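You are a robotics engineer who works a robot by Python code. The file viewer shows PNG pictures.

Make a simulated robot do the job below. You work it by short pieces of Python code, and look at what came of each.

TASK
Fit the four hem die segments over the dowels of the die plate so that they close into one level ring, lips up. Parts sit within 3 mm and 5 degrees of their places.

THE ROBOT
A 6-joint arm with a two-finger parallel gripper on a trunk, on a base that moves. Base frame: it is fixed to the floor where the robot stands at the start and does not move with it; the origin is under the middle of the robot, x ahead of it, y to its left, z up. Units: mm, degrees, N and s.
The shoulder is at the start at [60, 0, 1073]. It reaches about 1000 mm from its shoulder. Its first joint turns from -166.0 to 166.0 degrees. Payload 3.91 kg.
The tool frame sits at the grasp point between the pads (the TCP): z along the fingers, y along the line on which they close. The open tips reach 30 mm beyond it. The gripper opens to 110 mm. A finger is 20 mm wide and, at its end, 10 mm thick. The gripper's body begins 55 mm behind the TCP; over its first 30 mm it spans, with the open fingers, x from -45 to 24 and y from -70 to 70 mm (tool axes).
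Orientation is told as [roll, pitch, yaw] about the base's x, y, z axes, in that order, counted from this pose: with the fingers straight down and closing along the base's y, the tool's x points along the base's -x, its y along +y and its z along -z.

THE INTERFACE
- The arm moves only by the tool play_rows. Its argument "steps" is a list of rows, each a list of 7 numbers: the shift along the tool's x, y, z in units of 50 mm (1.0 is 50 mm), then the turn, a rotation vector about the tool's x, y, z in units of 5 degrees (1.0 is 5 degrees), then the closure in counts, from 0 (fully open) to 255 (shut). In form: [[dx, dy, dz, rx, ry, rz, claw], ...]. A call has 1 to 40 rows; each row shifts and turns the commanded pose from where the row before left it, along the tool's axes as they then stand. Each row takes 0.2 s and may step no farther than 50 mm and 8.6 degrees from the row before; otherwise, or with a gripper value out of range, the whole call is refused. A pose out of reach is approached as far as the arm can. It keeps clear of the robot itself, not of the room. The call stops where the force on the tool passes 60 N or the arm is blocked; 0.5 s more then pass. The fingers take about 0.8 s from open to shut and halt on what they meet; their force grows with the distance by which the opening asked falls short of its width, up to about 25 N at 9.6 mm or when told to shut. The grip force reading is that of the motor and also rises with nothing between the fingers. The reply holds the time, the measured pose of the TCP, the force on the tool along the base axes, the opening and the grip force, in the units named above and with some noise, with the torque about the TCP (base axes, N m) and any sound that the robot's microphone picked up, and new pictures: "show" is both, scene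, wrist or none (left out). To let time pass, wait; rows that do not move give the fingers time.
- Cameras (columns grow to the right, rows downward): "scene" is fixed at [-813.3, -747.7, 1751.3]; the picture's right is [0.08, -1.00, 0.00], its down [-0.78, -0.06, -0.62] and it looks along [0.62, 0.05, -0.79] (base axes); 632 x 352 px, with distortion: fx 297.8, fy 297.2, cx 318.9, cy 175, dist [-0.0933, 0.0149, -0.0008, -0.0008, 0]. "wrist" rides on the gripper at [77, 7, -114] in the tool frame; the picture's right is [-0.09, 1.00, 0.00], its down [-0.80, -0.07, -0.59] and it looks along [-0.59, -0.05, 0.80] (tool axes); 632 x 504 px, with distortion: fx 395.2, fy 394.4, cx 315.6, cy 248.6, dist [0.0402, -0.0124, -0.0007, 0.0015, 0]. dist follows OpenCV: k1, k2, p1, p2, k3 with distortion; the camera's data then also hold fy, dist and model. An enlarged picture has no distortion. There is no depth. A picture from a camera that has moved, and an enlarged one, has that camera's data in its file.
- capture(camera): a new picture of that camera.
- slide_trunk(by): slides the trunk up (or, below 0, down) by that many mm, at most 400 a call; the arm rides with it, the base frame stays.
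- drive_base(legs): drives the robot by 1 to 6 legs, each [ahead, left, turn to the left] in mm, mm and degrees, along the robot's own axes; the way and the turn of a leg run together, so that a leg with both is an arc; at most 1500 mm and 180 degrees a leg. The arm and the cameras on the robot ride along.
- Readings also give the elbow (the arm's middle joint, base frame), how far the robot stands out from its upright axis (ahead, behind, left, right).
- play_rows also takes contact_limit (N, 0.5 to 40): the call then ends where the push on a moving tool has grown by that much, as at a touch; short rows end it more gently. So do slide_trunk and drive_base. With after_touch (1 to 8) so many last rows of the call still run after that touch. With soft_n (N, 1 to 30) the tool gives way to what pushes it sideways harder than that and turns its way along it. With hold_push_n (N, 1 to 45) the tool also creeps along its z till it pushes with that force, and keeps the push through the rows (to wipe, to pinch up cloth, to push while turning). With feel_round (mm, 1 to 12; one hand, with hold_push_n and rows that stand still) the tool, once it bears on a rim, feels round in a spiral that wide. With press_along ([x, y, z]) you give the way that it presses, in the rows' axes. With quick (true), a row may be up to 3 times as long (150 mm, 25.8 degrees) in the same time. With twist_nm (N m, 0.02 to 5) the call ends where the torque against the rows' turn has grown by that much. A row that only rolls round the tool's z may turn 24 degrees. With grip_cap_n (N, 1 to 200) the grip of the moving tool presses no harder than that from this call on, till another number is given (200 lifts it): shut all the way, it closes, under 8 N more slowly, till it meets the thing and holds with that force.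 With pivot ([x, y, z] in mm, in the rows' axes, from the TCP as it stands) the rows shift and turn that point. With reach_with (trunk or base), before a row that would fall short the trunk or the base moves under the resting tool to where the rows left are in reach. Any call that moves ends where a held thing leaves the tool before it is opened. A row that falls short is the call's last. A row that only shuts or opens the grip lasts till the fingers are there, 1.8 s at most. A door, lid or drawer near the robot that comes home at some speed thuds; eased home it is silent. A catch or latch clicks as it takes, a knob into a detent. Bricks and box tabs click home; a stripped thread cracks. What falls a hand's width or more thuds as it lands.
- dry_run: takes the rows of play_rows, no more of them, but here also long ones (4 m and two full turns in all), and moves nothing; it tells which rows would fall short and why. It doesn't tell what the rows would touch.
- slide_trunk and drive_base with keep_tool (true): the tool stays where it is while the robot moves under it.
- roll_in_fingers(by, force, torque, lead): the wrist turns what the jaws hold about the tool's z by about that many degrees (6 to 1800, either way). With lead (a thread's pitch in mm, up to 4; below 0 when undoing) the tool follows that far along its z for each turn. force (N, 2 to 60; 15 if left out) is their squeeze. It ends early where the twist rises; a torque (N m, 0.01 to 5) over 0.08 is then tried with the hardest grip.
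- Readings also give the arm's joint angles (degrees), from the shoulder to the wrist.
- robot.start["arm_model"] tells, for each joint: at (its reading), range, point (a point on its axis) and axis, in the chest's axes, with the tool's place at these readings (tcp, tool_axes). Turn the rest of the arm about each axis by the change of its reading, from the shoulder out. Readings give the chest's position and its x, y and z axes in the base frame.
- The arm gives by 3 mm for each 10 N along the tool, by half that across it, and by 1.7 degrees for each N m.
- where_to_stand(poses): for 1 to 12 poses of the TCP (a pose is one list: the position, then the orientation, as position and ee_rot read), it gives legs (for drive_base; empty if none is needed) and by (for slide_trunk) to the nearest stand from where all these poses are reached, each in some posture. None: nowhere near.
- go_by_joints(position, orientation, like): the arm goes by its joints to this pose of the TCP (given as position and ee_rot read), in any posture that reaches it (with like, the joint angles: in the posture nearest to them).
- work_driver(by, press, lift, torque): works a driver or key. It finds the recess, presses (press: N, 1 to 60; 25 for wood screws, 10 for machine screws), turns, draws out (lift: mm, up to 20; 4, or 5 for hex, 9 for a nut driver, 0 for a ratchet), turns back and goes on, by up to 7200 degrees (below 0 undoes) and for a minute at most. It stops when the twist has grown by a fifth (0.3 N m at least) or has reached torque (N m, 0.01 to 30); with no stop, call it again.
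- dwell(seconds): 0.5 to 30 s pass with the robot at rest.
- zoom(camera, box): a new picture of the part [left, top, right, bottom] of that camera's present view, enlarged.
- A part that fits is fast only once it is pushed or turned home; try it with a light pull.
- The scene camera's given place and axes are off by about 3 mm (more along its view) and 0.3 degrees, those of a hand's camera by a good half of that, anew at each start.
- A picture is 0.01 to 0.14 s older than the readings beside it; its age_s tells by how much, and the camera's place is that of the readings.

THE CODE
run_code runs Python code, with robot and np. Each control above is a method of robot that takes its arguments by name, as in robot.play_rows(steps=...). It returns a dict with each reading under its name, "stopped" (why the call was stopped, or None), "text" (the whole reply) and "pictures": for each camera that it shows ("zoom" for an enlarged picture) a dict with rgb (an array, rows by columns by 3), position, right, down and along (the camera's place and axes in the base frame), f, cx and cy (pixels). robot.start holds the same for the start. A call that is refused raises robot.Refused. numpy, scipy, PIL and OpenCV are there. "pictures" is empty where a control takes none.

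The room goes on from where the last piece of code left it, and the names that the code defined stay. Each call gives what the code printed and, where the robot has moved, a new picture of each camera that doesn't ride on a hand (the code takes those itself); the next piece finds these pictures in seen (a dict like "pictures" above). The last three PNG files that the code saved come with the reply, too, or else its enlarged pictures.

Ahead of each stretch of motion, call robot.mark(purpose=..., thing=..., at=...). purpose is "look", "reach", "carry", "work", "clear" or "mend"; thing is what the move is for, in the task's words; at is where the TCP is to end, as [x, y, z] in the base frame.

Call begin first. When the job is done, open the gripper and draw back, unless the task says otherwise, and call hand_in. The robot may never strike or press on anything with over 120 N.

Request:
begin()

```text
The code runs in /workdir/runs/start0.
time_s: 0.0
position: [318.1, -367.3, 1160.2]
ee_rot: [0.0, 0.0, 0.0]
wrist_force: [0.9, -0.2, 0.4]
moment: [-0.06, 0.02, -0.01]
finger_gap: 109.9
grip_force: 0.0
joint angles: [46.6, 20.4, 0.0, 82.3, 0.0, 77.4, -46.6]
elbow: [127.7, -76.3, 1493.8]
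trunk travel left (down, up): [-488.0, 52.0]
robot x, y, heading: [-0.1, 1.6, 0.1]
stands out: [417.0, 280.0, 280.0, 438.0]
chest position: [0.7, -0.5, 1073.1]
chest axes: [[1.0, 0.0, -0.0003], [0.0, 1.0, 0.001], [0.0003, -0.001, 1.0]]
at 0 s; pictures: scene
```

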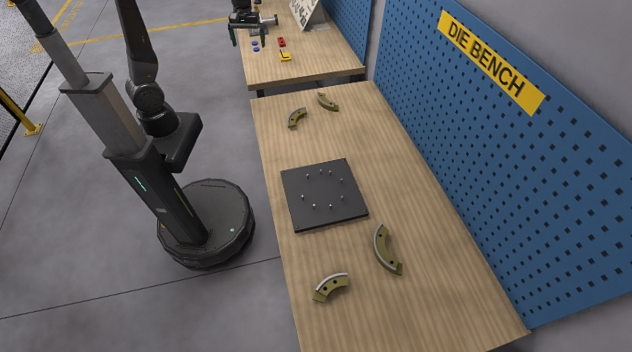

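```python
from PIL import Image
print(robot.start.keys())
print(robot.start['text'])
print(robot.start['arm_model'])
p=robot.start['pictures']['scene']
print({k:v for k,v in p.items() if k!='rgb'})
Z={}
for n,b in dict(plate=[270,145,380,240],near=[300,215,420,315],far=[275,80,355,140]).items():
    r=robot.zoom(camera='scene',box=b)
    z=r['pictures']['zoom'];Z[n]=z
    print(n,z['rgb'].shape,{k:v for k,v in z.items() if k!='rgb'})
    Image.fromarray(z['rgb']).save(n+'.png')
```

```text
dict_keys(['stopped', 'text', 'time_s', 'position', 'ee_rot', 'wrist_force', 'moment', 'finger_gap', 'grip_force', 'joint angles', 'elbow', 'trunk travel left (down, up)', 'robot x, y, heading', 'stands out', 'chest position', 'chest axes', 'pictures', 'arm_model'])
time_s: 0.0
position: [318.1, -367.3, 1160.2]
ee_rot: [0.0, 0.0, 0.0]
wrist_force: [0.9, -0.2, 0.4]
moment: [-0.06, 0.02, -0.01]
finger_gap: 109.9
grip_force: 0.0
joint angles: [46.6, 20.4, 0.0, 82.3, 0.0, 77.4, -46.6]
elbow: [127.7, -76.3, 1493.8]
trunk travel left (down, up): [-488.0, 52.0]
robot x, y, heading: [-0.1, 1.6, 0.1]
stands out: [417.0, 280.0, 280.0, 438.0]
chest position: [0.7, -0.5, 1073.1]
chest axes: [[1.0, 0.0, -0.0003], [0.0, 1.0, 0.001], [0.0003, -0.001, 1.0]]
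{'at': [46.58, 20.37, 0.0, 82.25, 0.0, 77.38, -46.57], 'range': [[-164.0, 164.0], [-84.0, 118.0], [0.0, 0.0], [2.0, 152.0], [-164.0, 164.0], [-115.0, 115.0], [-172.0, 172.0]], 'point': [[59.7, 0.9, -179.9], [59.7, 1.1, 0.1], [90.5, -31.4, 121.1], [130.2, -73.1, 420.8], [200.0, -146.9, 346.9], [316.9, -365.2, 293.7], [317.0, -365.3, 223.7]], 'axis': [[0.0003, -0.001, -1.0], [0.7263, 0.6874, -0.0005], [0.0, 0.0, 0.0], [0.7263, 0.6874, -0.0005], [0.6708, -0.709, -0.2175], [0.7263, 0.6874, -0.0005], [0.0003, -0.0011, -1.0]], 'slides': [False, False, False, False, False, False, False], 'tcp': [317.0, -365.4, 88.7], 'tool_axes': [[-1.0, 0.0001, -0.0003], [0.0001, 1.0, -0.0011], [0.0003, -0.0011, -1.0]]}
{'position': array([-813.3, -747.7, 1751.3]), 'right': array([ 0.0802, -0.9968,  0.    ]), 'down': array([-0.7842, -0.0631, -0.6173]), 'along': array([ 0.6153,  0.0495, -0.7867]), 'f': 297.8, 'cx': 318.9, 'cy': 175.0, 'fy': 297.2, 'dist': array([-0.0933,  0.0149, -0.0008, -0.0008,  0.    ]), 'model': 'radial', 'age_s': 0.089}
plate (351, 632, 3) {'position': array([-813.3, -747.7, 1751.3]), 'right': array([ 0.0802, -0.9968,  0.    ]), 'down': array([-0.7842, -0.0631, -0.6173]), 'along': array([ 0.6153,  0.0495, -0.7867]), 'f': 1089.6, 'cx': 293.1, 'cy': 110.3, 'age_s': 0.089}
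near (351, 632, 3) {'position': array([-813.3, -747.7, 1751.3]), 'right': array([ 0.0802, -0.9968,  0.    ]), 'down': array([-0.7842, -0.0631, -0.6173]), 'along': array([ 0.6153,  0.0495, -0.7867]), 'f': 996.3, 'cx': 173.1, 'cy': -134.6, 'age_s': 0.089}
far (351, 632, 3) {'position': array([-813.3, -747.7, 1751.3]), 'right': array([ 0.0802, -0.9968,  0.    ]), 'down': array([-0.7842, -0.0631, -0.6173]), 'along': array([ 0.6153,  0.0495, -0.7867]), 'f': 1711.3, 'cx': 338.2, 'cy': 553.0, 'age_s': 0.089}
at 0 s; pictures: plate.png, near.png, far.png
```

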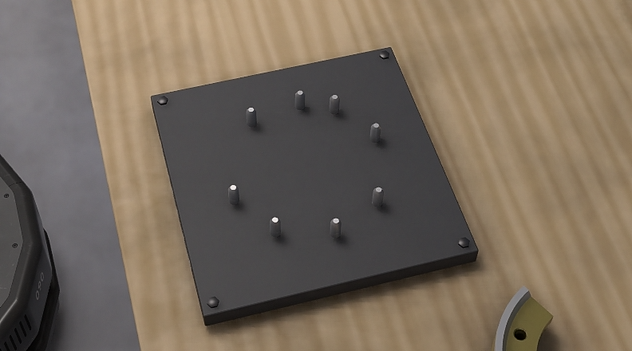

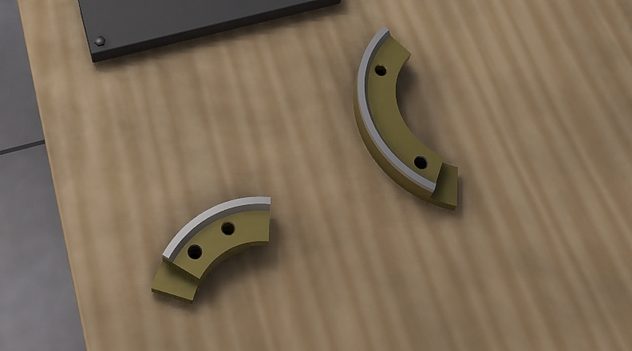

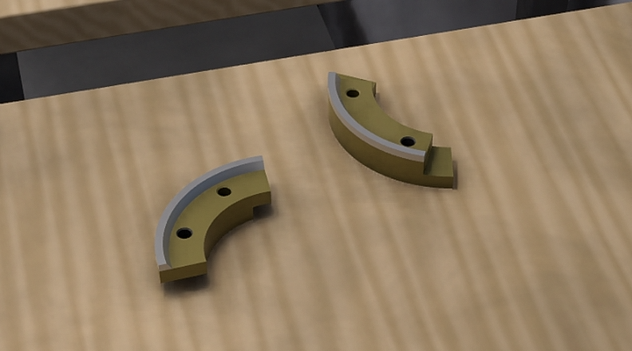

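```python
import cv2
def zm(n,b,cam='scene',save=True,s=2):
    r=robot.zoom(camera=cam,box=b)
    z=r['pictures']['zoom'];Z[n]=z
    if save: Image.fromarray(z['rgb']).resize((z['rgb'].shape[1]*s,z['rgb'].shape[0]*s),Image.LANCZOS).save(n+'.png')
    return z
def bx(cx,cy,w=72): return [cx-w/2,cy-w*352/632/2,cx+w/2,cy+w*352/632/2]
for n,b in dict(A=bx(331,287,80),B=bx(388,250,104),C=bx(297,118,60),D=bx(328,102,60)).items():
    z=zm(n,b,save=False); print(n,z['rgb'].shape,z['f'],z['cx'],z['cy'])
def up(a,s=2): return cv2.resize(a,None,fx=s,fy=s,interpolation=cv2.INTER_CUBIC)
Image.fromarray(np.vstack([up(Z['A']['rgb']),up(Z['B']['rgb'])])).save('AB.png')
Image.fromarray(np.vstack([up(Z['C']['rgb']),up(Z['D']['rgb'])])).save('CD.png')
```

```text
A (351, 632, 3) 2218.3 222.7 -675.8
B (351, 632, 3) 1711.3 -91.8 -265.6
C (351, 632, 3) 3082.3 544.3 770.0
D (351, 632, 3) 3065.4 220.9 933.6
at 0 s; pictures: AB.png, CD.png
```

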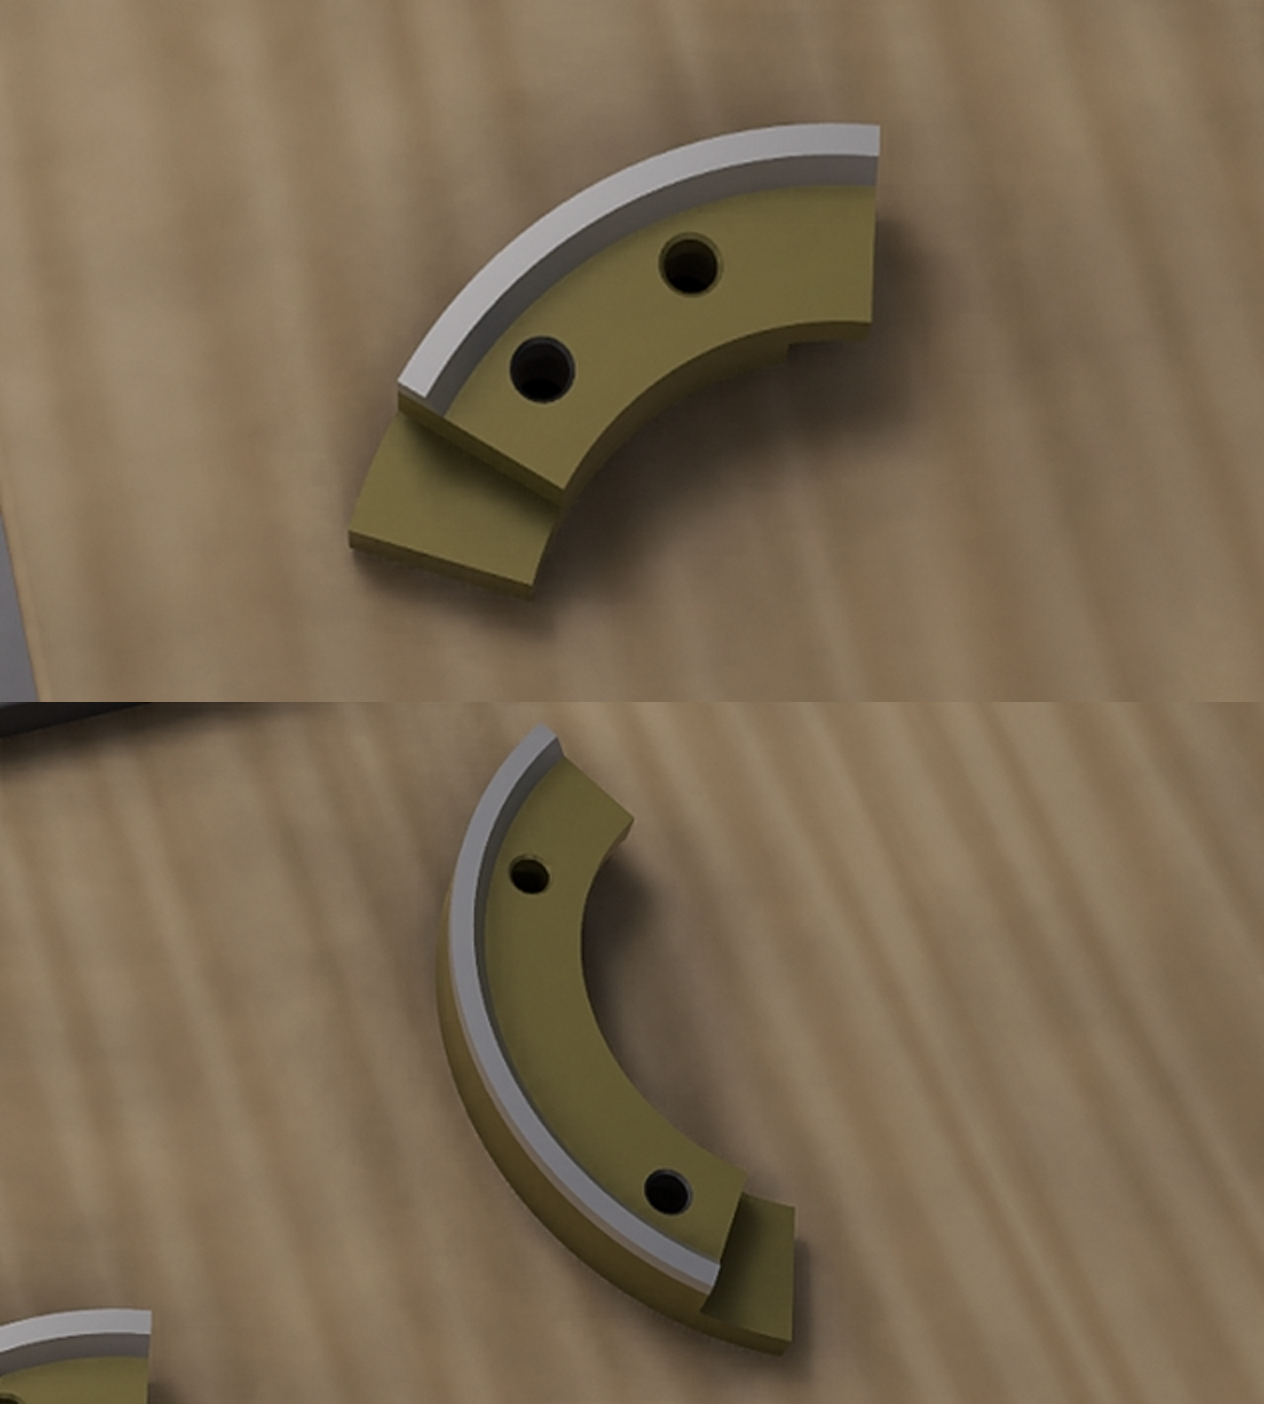

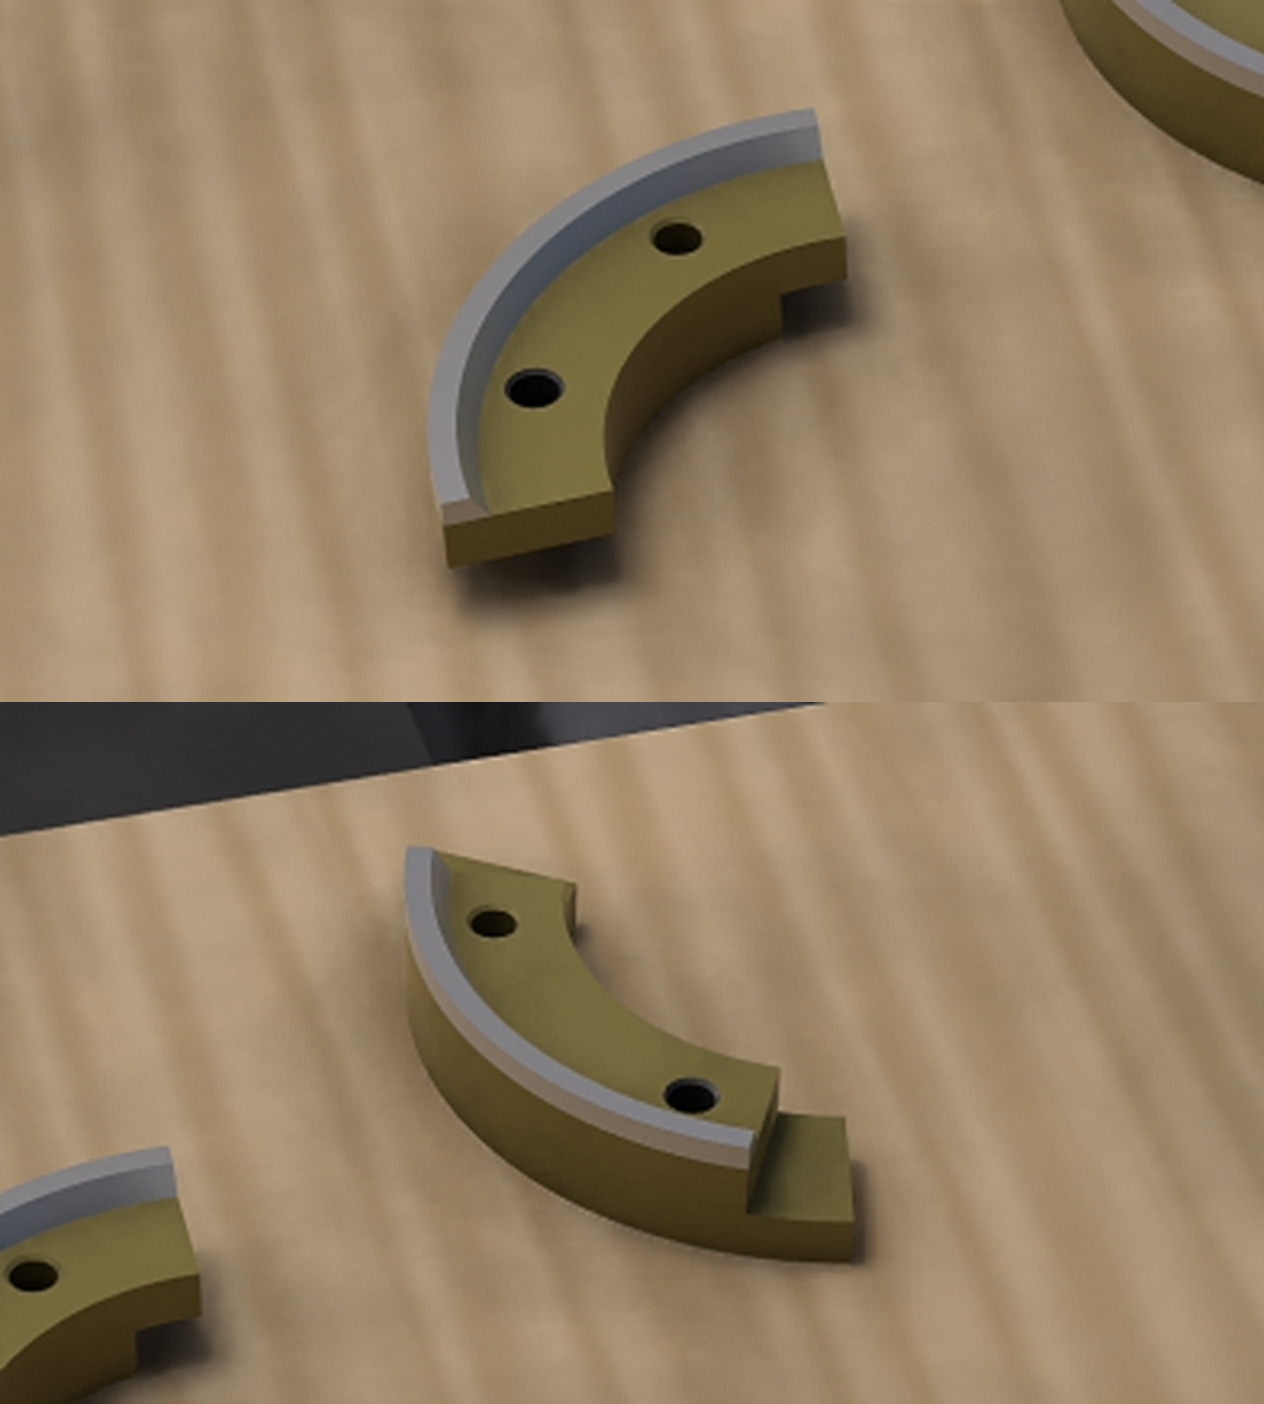

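```python
z=zm('P',bx(323,190,84))
r=robot.capture(camera='wrist');w0=r['pictures']['wrist']
print({k:v for k,v in w0.items() if k!='rgb'})
Image.fromarray(up(w0['rgb'])).save('w0.png')
Image.fromarray(up(robot.start['pictures']['scene']['rgb'])).save('s0.png')
```

```text
{'position': array([ 240.8, -360.7, 1274.3]), 'right': array([8.610e-02, 9.963e-01, 8.000e-04]), 'down': array([ 0.8012, -0.0697,  0.5944]), 'along': array([ 0.5922, -0.0505, -0.8041]), 'f': 395.2, 'cx': 315.6, 'cy': 248.6, 'fy': 394.4, 'dist': array([ 0.0402, -0.0124, -0.0007,  0.0015,  0.    ]), 'model': 'radial', 'age_s': 0.025}
at 0 s; pictures: P.png, w0.png, s0.png
```

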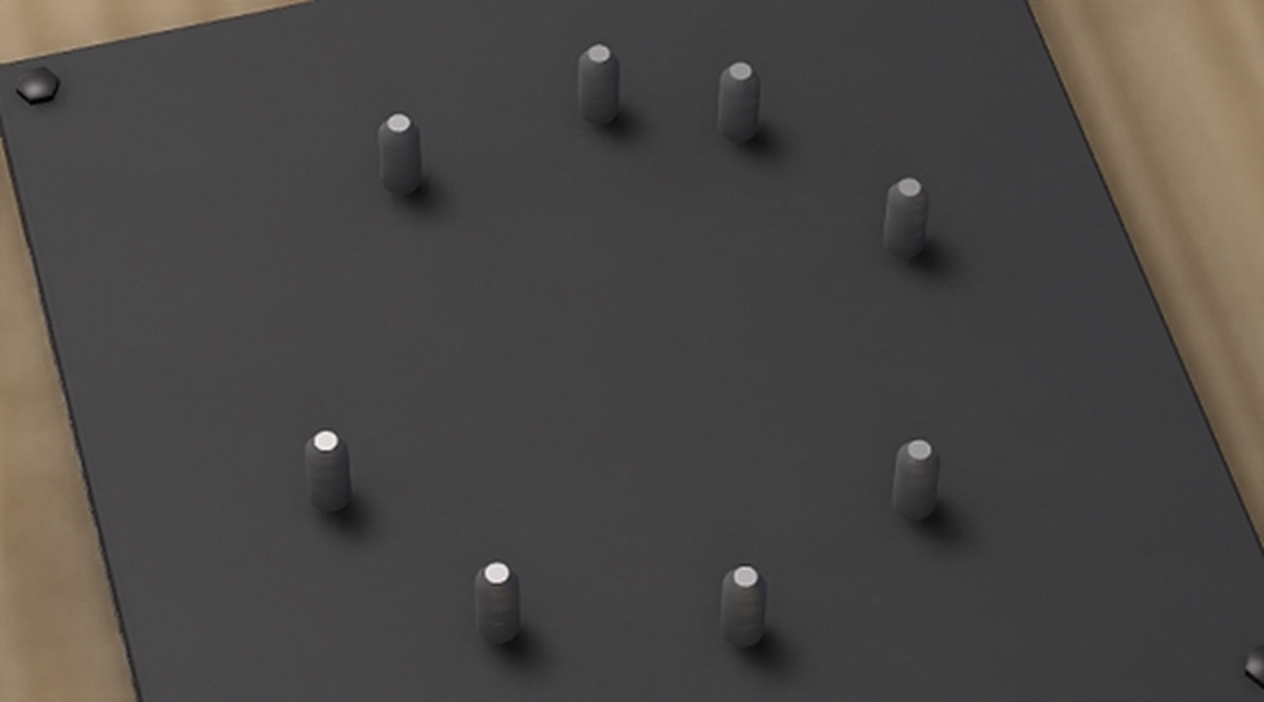

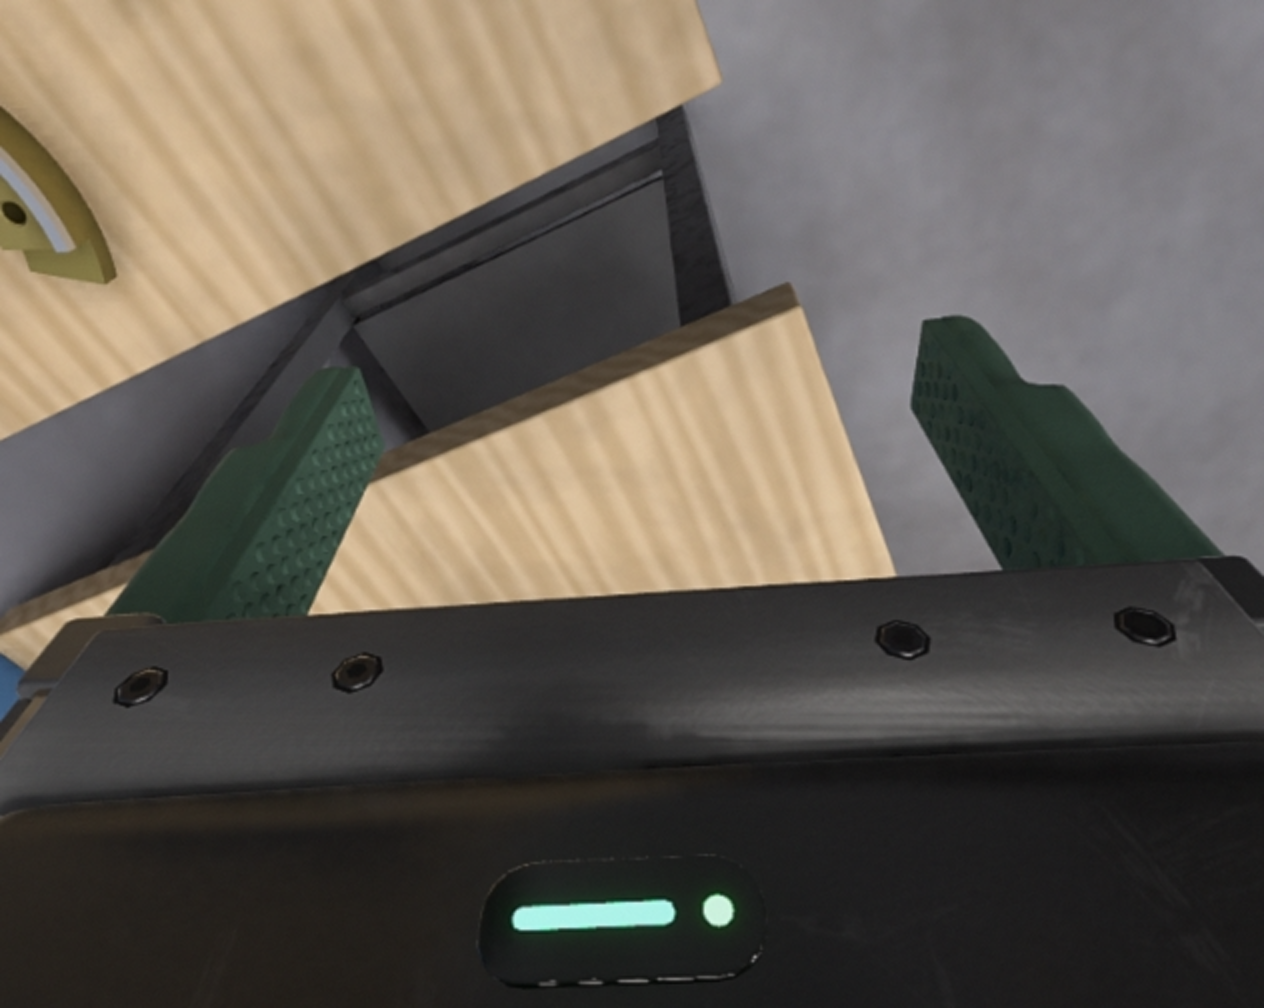

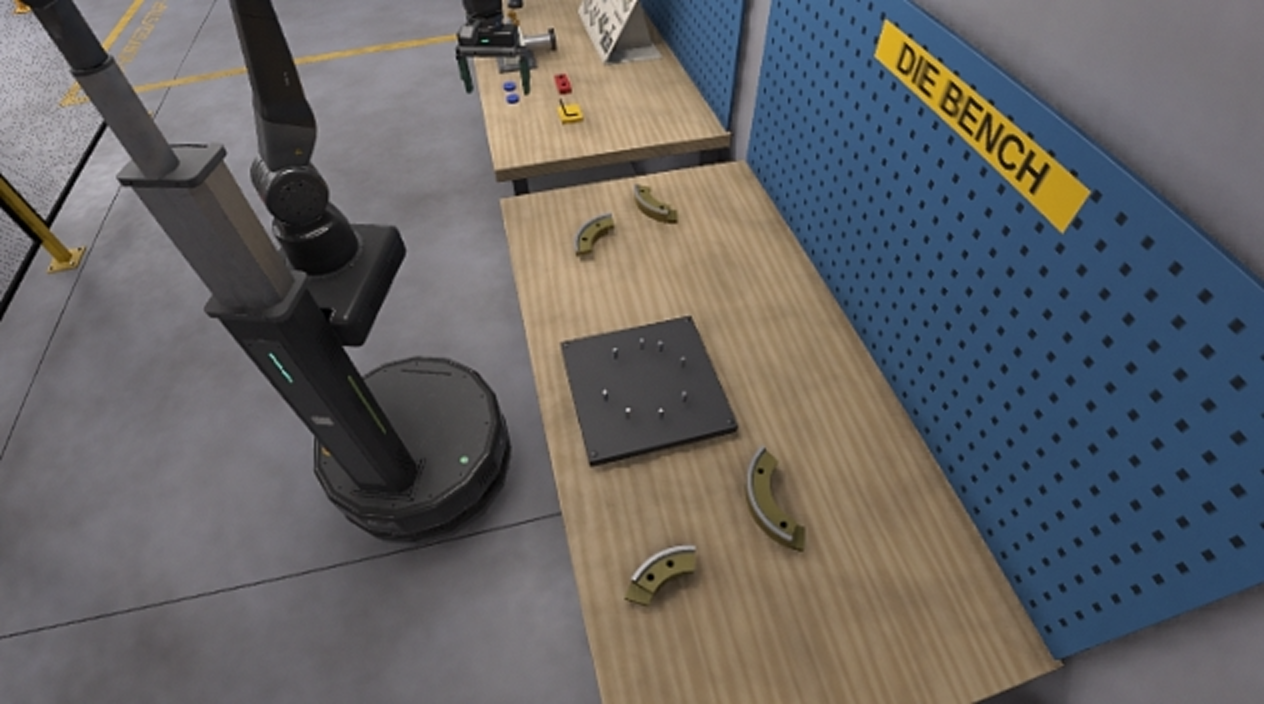

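```python
z=zm('wD',[0,60,120,156],cam='wrist');print(z['rgb'].shape)
z=zm('wc',[310,0,410,80],cam='wrist')
z=zm('sc',bx(255,100,60))
```

```text
(504, 632, 3)
at 0 s; pictures: wD.png, wc.png, sc.png
```

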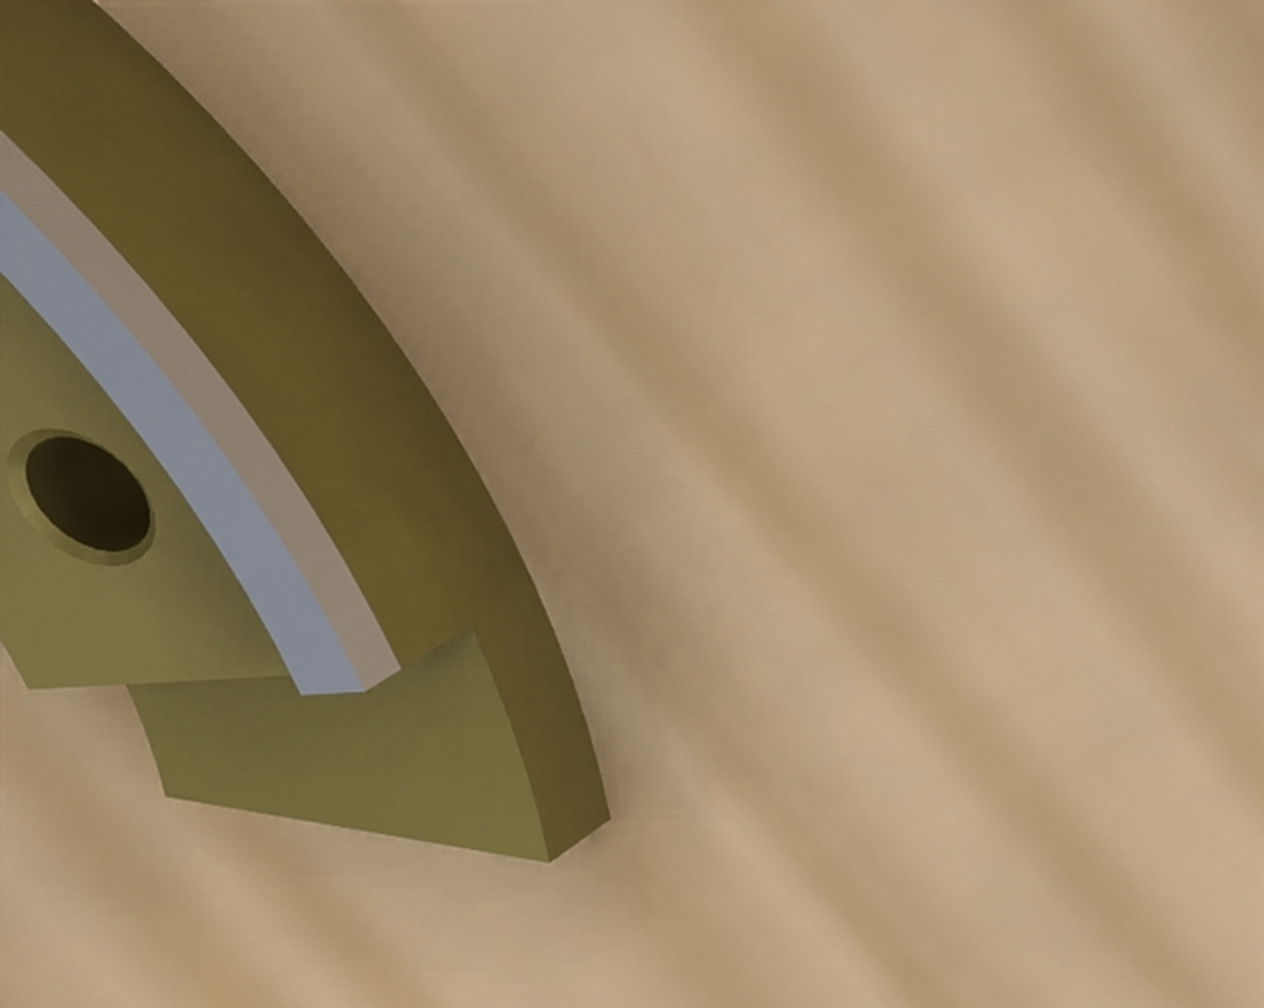

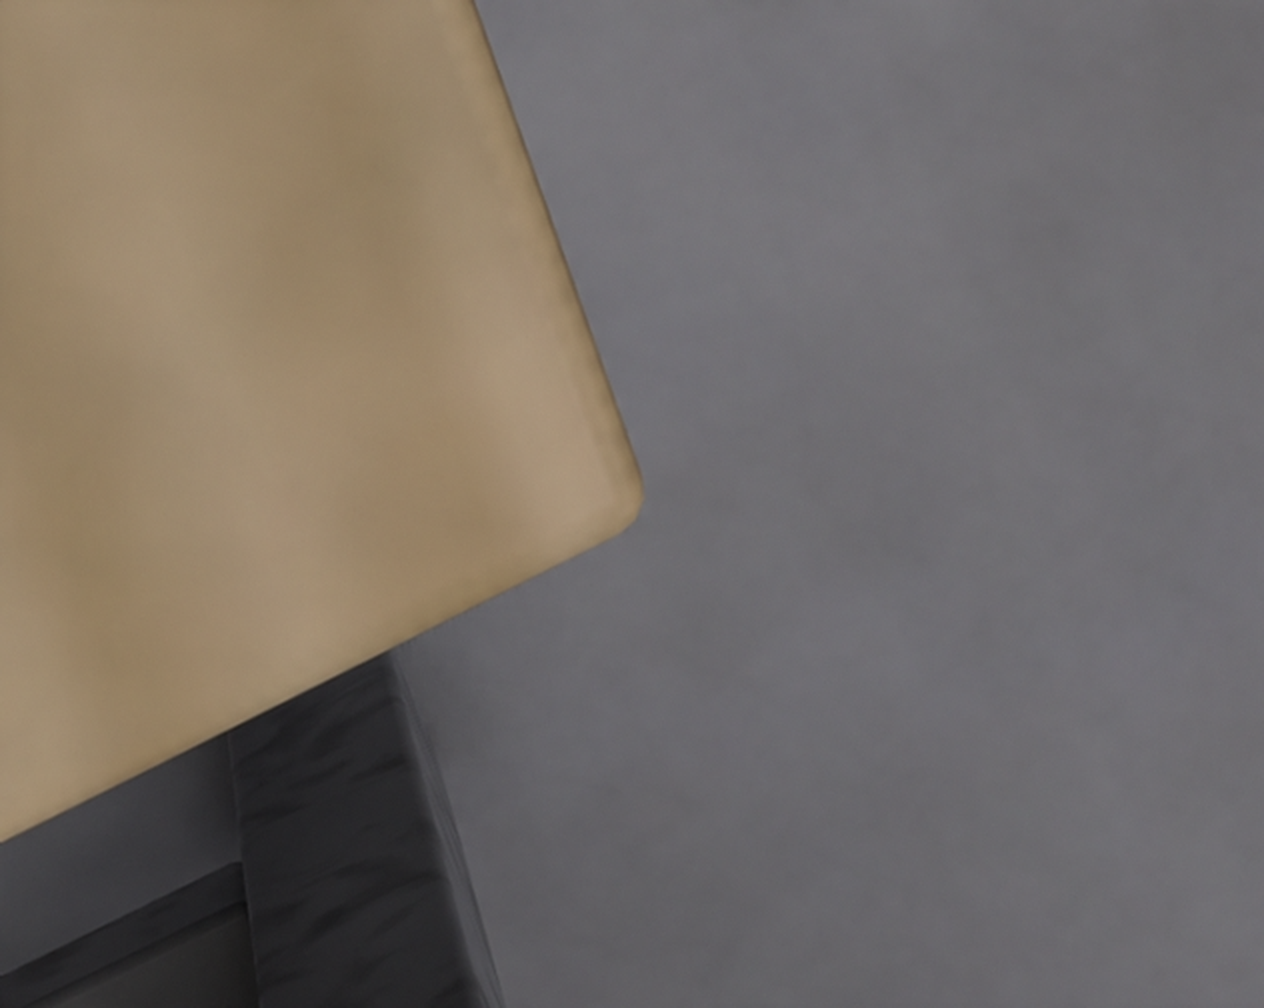

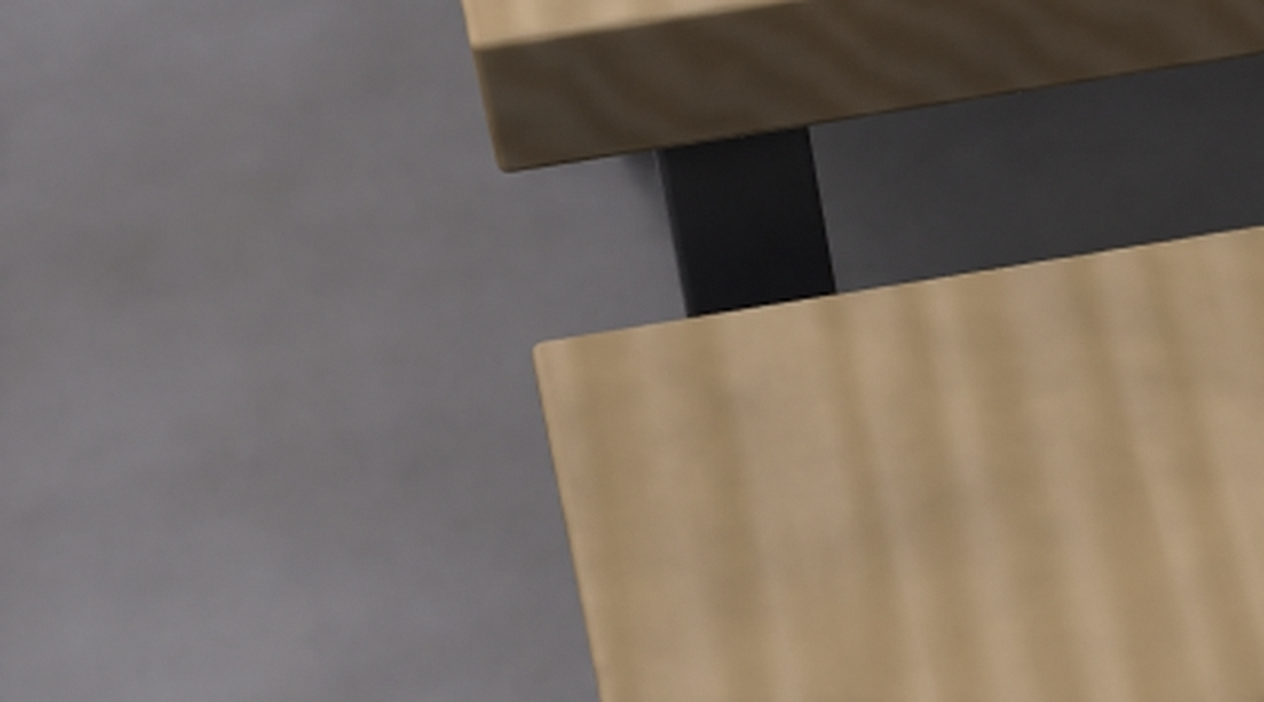

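```python
np.set_printoptions(precision=2,suppress=True,linewidth=150)
def ray(c,u,v,s=2):
    u=(u+.5)/s-.5; v=(v+.5)/s-.5
    if 'dist' in c:
        K=np.array([[c['f'],0,c['cx']],[0,c['fy'],c['cy']],[0,0,1]])
        x,y=cv2.undistortPoints(np.array([[[u,v]]],float),K,np.array(c['dist']))[0,0]
    else: x,y=(u-c['cx'])/c['f'],(v-c['cy'])/c['f']
    d=c['right']*x+c['down']*y+c['along']
    return np.array(c['position'],float),d/np.linalg.norm(d)
def tri(*rs):
    A=sum(np.eye(3)-np.outer(d,d) for o,d in rs);b=sum((np.eye(3)-np.outer(d,d))@o for o,d in rs)
    p=np.linalg.solve(A,b);return p,np.array([np.linalg.norm(np.cross(p-o,d)) for o,d in rs])
def onz(c,u,v,z,s=2):
    o,d=ray(c,u,v,s);return o+d*(z-o[2])/d[2]
print('corner',tri(ray(Z['wc'],655,517),ray(Z['sc'],532,343)))
print('hole',tri(ray(Z['wD'],82,497),ray(Z['D'],493,921-702)))
print('inner top corner',tri(ray(Z['wD'],29,688),ray(Z['D'],576,883-702)))
print('lip out',tri(ray(Z['wD'],364,691),ray(Z['D'],408,846-702)))
```

```text
corner (array([ 309.3 , -325.31,  867.05]), array([1.52, 1.52]))
hole (array([ 335.43, -665.35,  886.8 ]), array([2.22, 2.22]))
inner top corner (array([ 353.15, -682.67,  884.36]), array([2.93, 2.93]))
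lip out (array([ 353.32, -644.44,  892.71]), array([2.35, 2.35]))
at 0 s; pictures: none, as the robot has not moved
```

```python
from scipy.optimize import least_squares
zt=888
H=dict(A=[(691,264),(542,370)],B=[(530,874-702),(668,1191-702)],C=[(677,237),(534,388)],D=[(493,921-702),(691,1095-702)])
for n,h in H.items():
    P=[onz(Z[n],*q,zt) for q in h];print(n,P,np.linalg.norm(P[0]-P[1]))
def vert(c,top,bot,ztop):
    p=onz(c,*top,ztop);o,d=ray(c,*bot)
    t=np.dot(p[:2]-o[:2],d[:2])/np.dot(d[:2],d[:2]);return ztop-(o+t*d)[2]
print('C overhang',vert(Z['C'],(846,236),(846,279),zt),'low',vert(Z['C'],(780,294),(781,334),zt-12))
print('D tongue',vert(Z['D'],(854,1220-702),(853,1262-702),zt-12),'step',vert(Z['D'],(749,1169-702),(748,1212-702),zt),'lip',vert(Z['D'],(750,1148-702),(749,1169-702),zt+6))
print('plate',vert(Z['plate'],(2*478,2*250),(2*477,2*261),875))
dw=[(599,53),(399,122),(326,440),(497,572),(745,576),(920,449),(909,187),(741,70)]
print('dowel',vert(Z['P'],(745,576),(743,627),898))
for zd in (895,900):
    DP=np.array([onz(Z['P'],*q,zd) for q in dw])
    s=least_squares(lambda x:np.linalg.norm(DP[:,:2]-x[:2],axis=1)-x[2],[DP[:,0].mean(),DP[:,1].mean(),80])
    print(DP,s.x,s.fun)
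    print(np.degrees(np.arctan2(DP[:,1]-s.x[1],DP[:,0]-s.x[0])))
    print(np.linalg.norm(np.roll(DP,-1,0)-DP,axis=1))
```

```text
A [array([-528.  , -772.06,  888.  ]), array([-550.13, -744.81,  888.  ])] 35.09976443602706
B [array([-368.15, -909.44,  888.  ]), array([-456.1 , -940.86,  888.  ])] 93.39085060370093
C [array([ 207.33, -577.35,  888.  ]), array([ 157.25, -553.44,  888.  ])] 55.50001566084117
D [array([ 336.73, -666.72,  888.  ]), array([ 278.56, -714.91,  888.  ])] 75.54112055923305
C overhang 11.77736210529008 low 11.113087460571023
D tongue 11.707408481474431 step 11.835029267651748 lip 5.724454548496055
plate 19.20156328268547
dowel 21.780980991867523
[[-119.96 -698.96  895.  ]
 [-145.6  -651.77  895.  ]
 [-240.33 -644.65  895.  ]
 [-273.09 -687.46  895.  ]
 [-269.64 -743.63  895.  ]
 [-231.79 -782.1   895.  ]
 [-155.62 -777.01  895.  ]
 [-122.54 -734.38  895.  ]] [-197.88 -710.85   78.79] [ 0.02  0.09 -0.15 -0.02  0.11  0.11 -0.29  0.13]
[   8.68   48.5   122.67  162.72 -155.45 -115.46  -57.44  -17.35]
[53.71 94.99 53.91 56.28 53.97 76.34 53.96 35.51]
[[-124.01 -699.25  900.  ]
 [-149.5  -652.33  900.  ]
 [-243.68 -645.25  900.  ]
 [-276.25 -687.81  900.  ]
 [-272.82 -743.66  900.  ]
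 [-235.19 -781.9   900.  ]
 [-159.46 -776.84  900.  ]
 [-126.58 -734.46  900.  ]] [-201.47 -711.07   78.33] [ 0.02  0.09 -0.15 -0.02  0.11  0.11 -0.29  0.13]
[   8.68   48.5   122.67  162.72 -155.45 -115.46  -57.44  -17.35]
[53.39 94.44 53.59 55.95 53.65 75.89 53.64 35.31]
at 0 s; pictures: none, as the robot has not moved
```

```python
Rh=78.0
def pose_from_holes(p0,p1,R=Rh):
    ch=(p1-p0)[:2];L=np.linalg.norm(ch);phi=np.arctan2(ch[1],ch[0])-np.pi/2
    ha=np.arcsin(L/2/R);c=(p0+p1)[:2]/2-R*np.cos(ha)*np.array([np.cos(phi),np.sin(phi)])
    return c,np.degrees(phi),np.degrees(ha)
S0={n:pose_from_holes(*[onz(Z[n],*q,zt) for q in h]) for n,h in H.items()}
print(S0)
def pol(n,u,v,z):
    p=onz(Z[n],u,v,z);c,phi,_=S0[n];d=p[:2]-c
    return round(np.linalg.norm(d),2),round((np.degrees(np.arctan2(d[1],d[0]))-phi+180)%360-180,2)
for q in [(880,126,894),(879,156,894),(876,187,888),(871,321,888),(398,381,894),(425,397,894),(444,416,888),(564,489,888),(349,531,876),(532,585,876),(789,345,876)]: print('A',q,pol('A',*q))
for q in [(814,108,894),(817,125,894),(822,161,888),(846,236,888),(441,503,894),(467,497,894),(489,513,888),(612,489,888),(444,524,888),(780,294,876)]: print('C',q,pol('C',*q))
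for q in [(408,144,894),(576,181,888),(779,366,888),(749,467,888),(854,518,876),(845,416,876)]: print('D',q,pol('D',*q))
for q in [(542,23,894),(634,117,888),(746,471,888),(712,587,894),(795,505,876),(792,639,876)]: print('B',q,pol('B',*q))
sc=robot.start['pictures']['scene']
print('edge',onz(sc,500,198,864),onz(sc,600,700,864),'back',onz(sc,746,162,864),onz(sc,1060,660,864))
am=robot.start['arm_model']
from scipy.spatial.transform import Rotation as Rot
def fk(q):
    p=np.array(am['tcp'],float);R=np.array(am['tool_axes'],float).T
    for i in range(6,-1,-1):
        a=np.array(am['axis'][i],float)
        if not a.any(): continue
        r=Rot.from_rotvec(a/np.linalg.norm(a)*np.radians(q[i]-am['at'][i])).as_matrix();o=np.array(am['point'][i])
        p=o+r@(p-o);R=r@R
    return p,R
R0=np.diag([-1.,1,-1])
def Rof(rpy): return Rot.from_euler('xyz',rpy,degrees=True).as_matrix()@R0
def ik(p,yaw,base):
    t=np.array(p,float)-[base[0],base[1],1073]
    az=-np.degrees(np.arctan2(t[1],t[0]-60))-6
    def f(q):
        a,R=fk(q);return np.r_[a-t,200*Rot.from_matrix(R.T@Rof([0,0,yaw])).as_rotvec(),q[2]]
    s=least_squares(f,[az,50,0,50,0,70,-yaw-az]);return s.x,s.cost
pc=np.array([-202.8,-711.2]);TG=dict(D=273.55,A=355.67,B=85.58,C=183.63)
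def e(a): return np.array([np.cos(np.radians(a)),np.sin(np.radians(a))])
YW=dict(D=(-140.4,3.55),A=(-50.9,-94.3),B=(-160.3,-184.4),C=(-205.5,-86.4))
print('D from start',ik([*(S0['D'][0]+78*e(S0['D'][1])),897],-140.4,(0,0)))
for base in [(-270,-175)]:
  for n in 'DABC':
    s=S0[n][0]+78*e(S0[n][1]);d=pc+78*e(TG[n])
    print(n,s,ik([*s,897],YW[n][0],base),'\n  ',d,ik([*d,917],YW[n][1],base))
```

```text
{'A': (array([-598.06, -806.35]), np.float64(39.08389542901413), np.float64(13.002789368032623)), 'B': (array([-391.1 , -983.99]), np.float64(-250.34137942916632), np.float64(36.7739372152201)), 'C': (array([ 150.88, -631.18]), np.float64(64.47904479349333), np.float64(20.84060227132923)), 'D': (array([ 351.18, -743.37]), np.float64(-230.36051956957218), np.float64(28.96255717641359))}
A (880, 126, 894) (np.float64(97.59), np.float64(-39.67))
A (879, 156, 894) (np.float64(91.7), np.float64(-39.66))
A (876, 187, 888) (np.float64(87.74), np.float64(-39.66))
A (871, 321, 888) (np.float64(62.06), np.float64(-39.5))
A (398, 381, 894) (np.float64(97.81), np.float64(25.54))
A (425, 397, 894) (np.float64(91.94), np.float64(25.53))
A (444, 416, 888) (np.float64(88.02), np.float64(25.32))
A (564, 489, 888) (np.float64(62.02), np.float64(25.45))
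A (349, 531, 876) (np.float64(97.71), np.float64(39.57))
A (532, 585, 876) (np.float64(62.07), np.float64(39.41))
A (789, 345, 876) (np.float64(61.8), np.float64(-25.61))
C (814, 108, 894) (np.float64(98.12), np.float64(-47.73))
C (817, 125, 894) (np.float64(92.38), np.float64(-47.47))
C (822, 161, 888) (np.float64(87.64), np.float64(-47.46))
C (846, 236, 888) (np.float64(62.3), np.float64(-47.77))
C (441, 503, 894) (np.float64(97.63), np.float64(47.49))
C (467, 497, 894) (np.float64(92.15), np.float64(47.39))
C (489, 513, 888) (np.float64(87.87), np.float64(47.03))
C (612, 489, 888) (np.float64(62.0), np.float64(47.33))
C (444, 524, 888) (np.float64(97.45), np.float64(47.34))
C (780, 294, 876) (np.float64(62.63), np.float64(-33.85))
D (408, 144, 894) (np.float64(97.54), np.float64(-41.68))
D (576, 181, 888) (np.float64(58.82), np.float64(-40.62))
D (779, 366, 888) (np.float64(62.43), np.float64(41.57))
D (749, 467, 888) (np.float64(97.94), np.float64(41.87))
D (854, 518, 876) (np.float64(97.92), np.float64(55.7))
D (845, 416, 876) (np.float64(62.98), np.float64(55.6))
B (542, 23, 894) (np.float64(96.64), np.float64(-63.18))
B (634, 117, 888) (np.float64(61.55), np.float64(-62.96))
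B (746, 471, 888) (np.float64(62.66), np.float64(49.3))
B (712, 587, 894) (np.float64(98.89), np.float64(49.48))
B (795, 505, 876) (np.float64(62.18), np.float64(63.41))
B (792, 639, 876) (np.float64(98.15), np.float64(63.53))
edge [ 318.92 -323.47  864.  ] [-712.15 -688.85  864.  ] back [ 515.85 -917.81  864.  ] [ -629.48 -1333.7    864.  ]
D from start (array([65.41, 71.89, -0.  , 35.11,  0.01, 73.06, 74.99]), np.float64(3.4465701920218894e-26))
D [ 301.42 -683.3 ] (array([ 39.71,  71.29,  -0.  ,  36.41,   0.04,  72.35, 100.69]), np.float64(4.148792266032118e-26)) 
   [-197.97 -789.05] (array([ 82.78,  56.51,   0.  ,  65.  ,  -0.01,  58.55, -86.32]), np.float64(3.581913623826044e-27))
A [-537.51 -757.18] (array([113.71,  64.11,  -0.  ,  52.21,  -0.04,  63.73, -62.79]), np.float64(2.0429346664657889e-26)) 
   [-125.02 -717.09] (array([74.29, 50.14, -0.  , 78.94,  0.  , 50.99, 20.01]), np.float64(2.077594418608024e-27))
B [-417.34 -910.54] (array([100.83,  79.26,   0.  ,  18.99,  -0.02,  81.81,  59.48]), np.float64(2.2367278103015584e-21)) 
   [-196.79 -633.43] (array([ 80.18,  42.49,  -0.  ,  95.94,  -0.  ,  41.63, 104.23]), np.float64(3.974857747719243e-24))
C [ 184.49 -560.79] (array([ 37.66,  52.36,  -0.  ,  78.64,   0.05,  49.06, 167.81]), np.float64(4.808421368262004e-26)) 
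   [-280.64 -716.14] (array([90.56, 49.86,  0.  , 79.55, -0.02, 50.65, -4.15]), np.float64(1.2522404596156721e-26))
at 0 s; pictures: none, as the robot has not moved
```

```python
CMD=dict(p=np.array([318.1,-367.3,1160.2]),R=Rof([0,0,0]),c=0)
def claw(g): return int(round(255*(1-g/110)))
def yaw_of(R): return Rot.from_matrix(R@R0.T).as_euler('xyz',degrees=True)
def plan(way,rpy,c=None,vmax=42,wmax=8.0,rot_span=(0,1),nmin=2,blend=40,c_span=(0,1),yaw0=None):
    pts=[CMD['p']]+[np.array(w,float) for w in way]
    P=[pts[0]]
    for i in range(1,len(pts)-1):
        a,b,d=pts[i-1],pts[i],pts[i+1]
        la,lb=np.linalg.norm(b-a),np.linalg.norm(d-b)
        s=b+(a-b)/la*min(blend,la*.5);t=b+(d-b)/lb*min(blend,lb*.5)
        for u in np.linspace(0,1,15): P.append((1-u)**2*s+2*u*(1-u)*b+u*u*t)
    P.append(pts[-1]);P=np.array(P)
    L=np.r_[0,np.cumsum(np.linalg.norm(np.diff(P,axis=0),axis=1)+1e-9)]
    e0=yaw_of(CMD['R']);e1=np.array(rpy,float)
    y0=CMD.get('yaw',0);e0[2]=y0+(e0[2]-y0+180)%360-180
    c=CMD['c'] if c is None else c
    for n in range(nmin,200):
        k=min(3,n/2);t=np.arange(n)+.5;v=np.minimum(1,np.minimum(t,n-t)/k);s=np.r_[0,np.cumsum(v)]/v.sum()
        ps=np.array([np.interp(s*L[-1],L,P[:,j]) for j in range(3)]).T
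        sr=np.clip((s-rot_span[0])/(rot_span[1]-rot_span[0]),0,1)
        sc_=np.clip((s-c_span[0])/(c_span[1]-c_span[0]),0,1)
        Rs=[Rof(e0+(e1-e0)*x) for x in sr]
        rows=[]
        for i in range(n):
            d=Rs[i].T@(ps[i+1]-ps[i]);w=Rot.from_matrix(Rs[i].T@Rs[i+1]).as_rotvec(degrees=True)
            rows.append([*map(float,d/50),*map(float,w/5),int(round(CMD['c']+(c-CMD['c'])*sc_[i+1]))])
        a=np.array(rows)
        if np.linalg.norm(a[:,:3],axis=1).max()*50<=vmax and np.linalg.norm(a[:,3:6],axis=1).max()*5<=wmax: break
    return rows,dict(p=pts[-1],R=Rs[-1],c=c,yaw=e1[2])
def rep(r):
    print({k:r[k] for k in ['stopped','time_s','position','ee_rot','wrist_force','moment','finger_gap','grip_force','joint angles'] if k in r})
    for l in r['text'].split('\n'):
        if l.split(':')[0] not in r: print('  >',l)
    for k in r:
        if k not in robot.start: print('  >>',k,r[k])
def go(way,rpy,c=None,kw={},**k):
    rows,end=plan(way,rpy,c,**k);assert len(rows)<=40,len(rows)
    r=robot.play_rows(steps=rows,**kw);CMD.update(end);print(len(rows),'rows; aim',end['p'],rpy);rep(r);return r
gD=S0['D'][0]+80*e(S0['D'][1])
rows,_=plan([[*gD,1040],[*gD,975]],[0,0,-140.4],claw(64),rot_span=(0,.95),blend=60)
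print(len(rows),robot.dry_run(steps=rows)['text'])
robot.mark(purpose='reach',thing='hem die segment with two low tongues',at=[*map(float,gD),898])
r=go([[*gD,1040],[*gD,975]],[0,0,-140.4],claw(64),rot_span=(0,.95),blend=60)
w=robot.capture(camera='wrist')['pictures']['wrist'];Z['wD1']=w
Image.fromarray(up(w['rgb'])).save('w.png')
```

```text
22 every row is in reach
22 rows; aim [ 300.15 -681.76  975.  ] [0, 0, -140.4]
{'stopped': None, 'time_s': 5.5, 'position': [299.6, -679.9, 976.1], 'ee_rot': [0.1, -0.2, -140.3], 'wrist_force': [0.7, 0.2, 0.2], 'moment': [0.02, -0.01, -0.02], 'finger_gap': 64.2, 'grip_force': 0.1, 'joint angles': [65.4, 65.3, 0.0, 35.3, -0.1, 79.2, 75.0]}
  >> joints allow a turn about the tool's z of [90.0, -240.0]
at 5 s; pictures: scene, w.png
```

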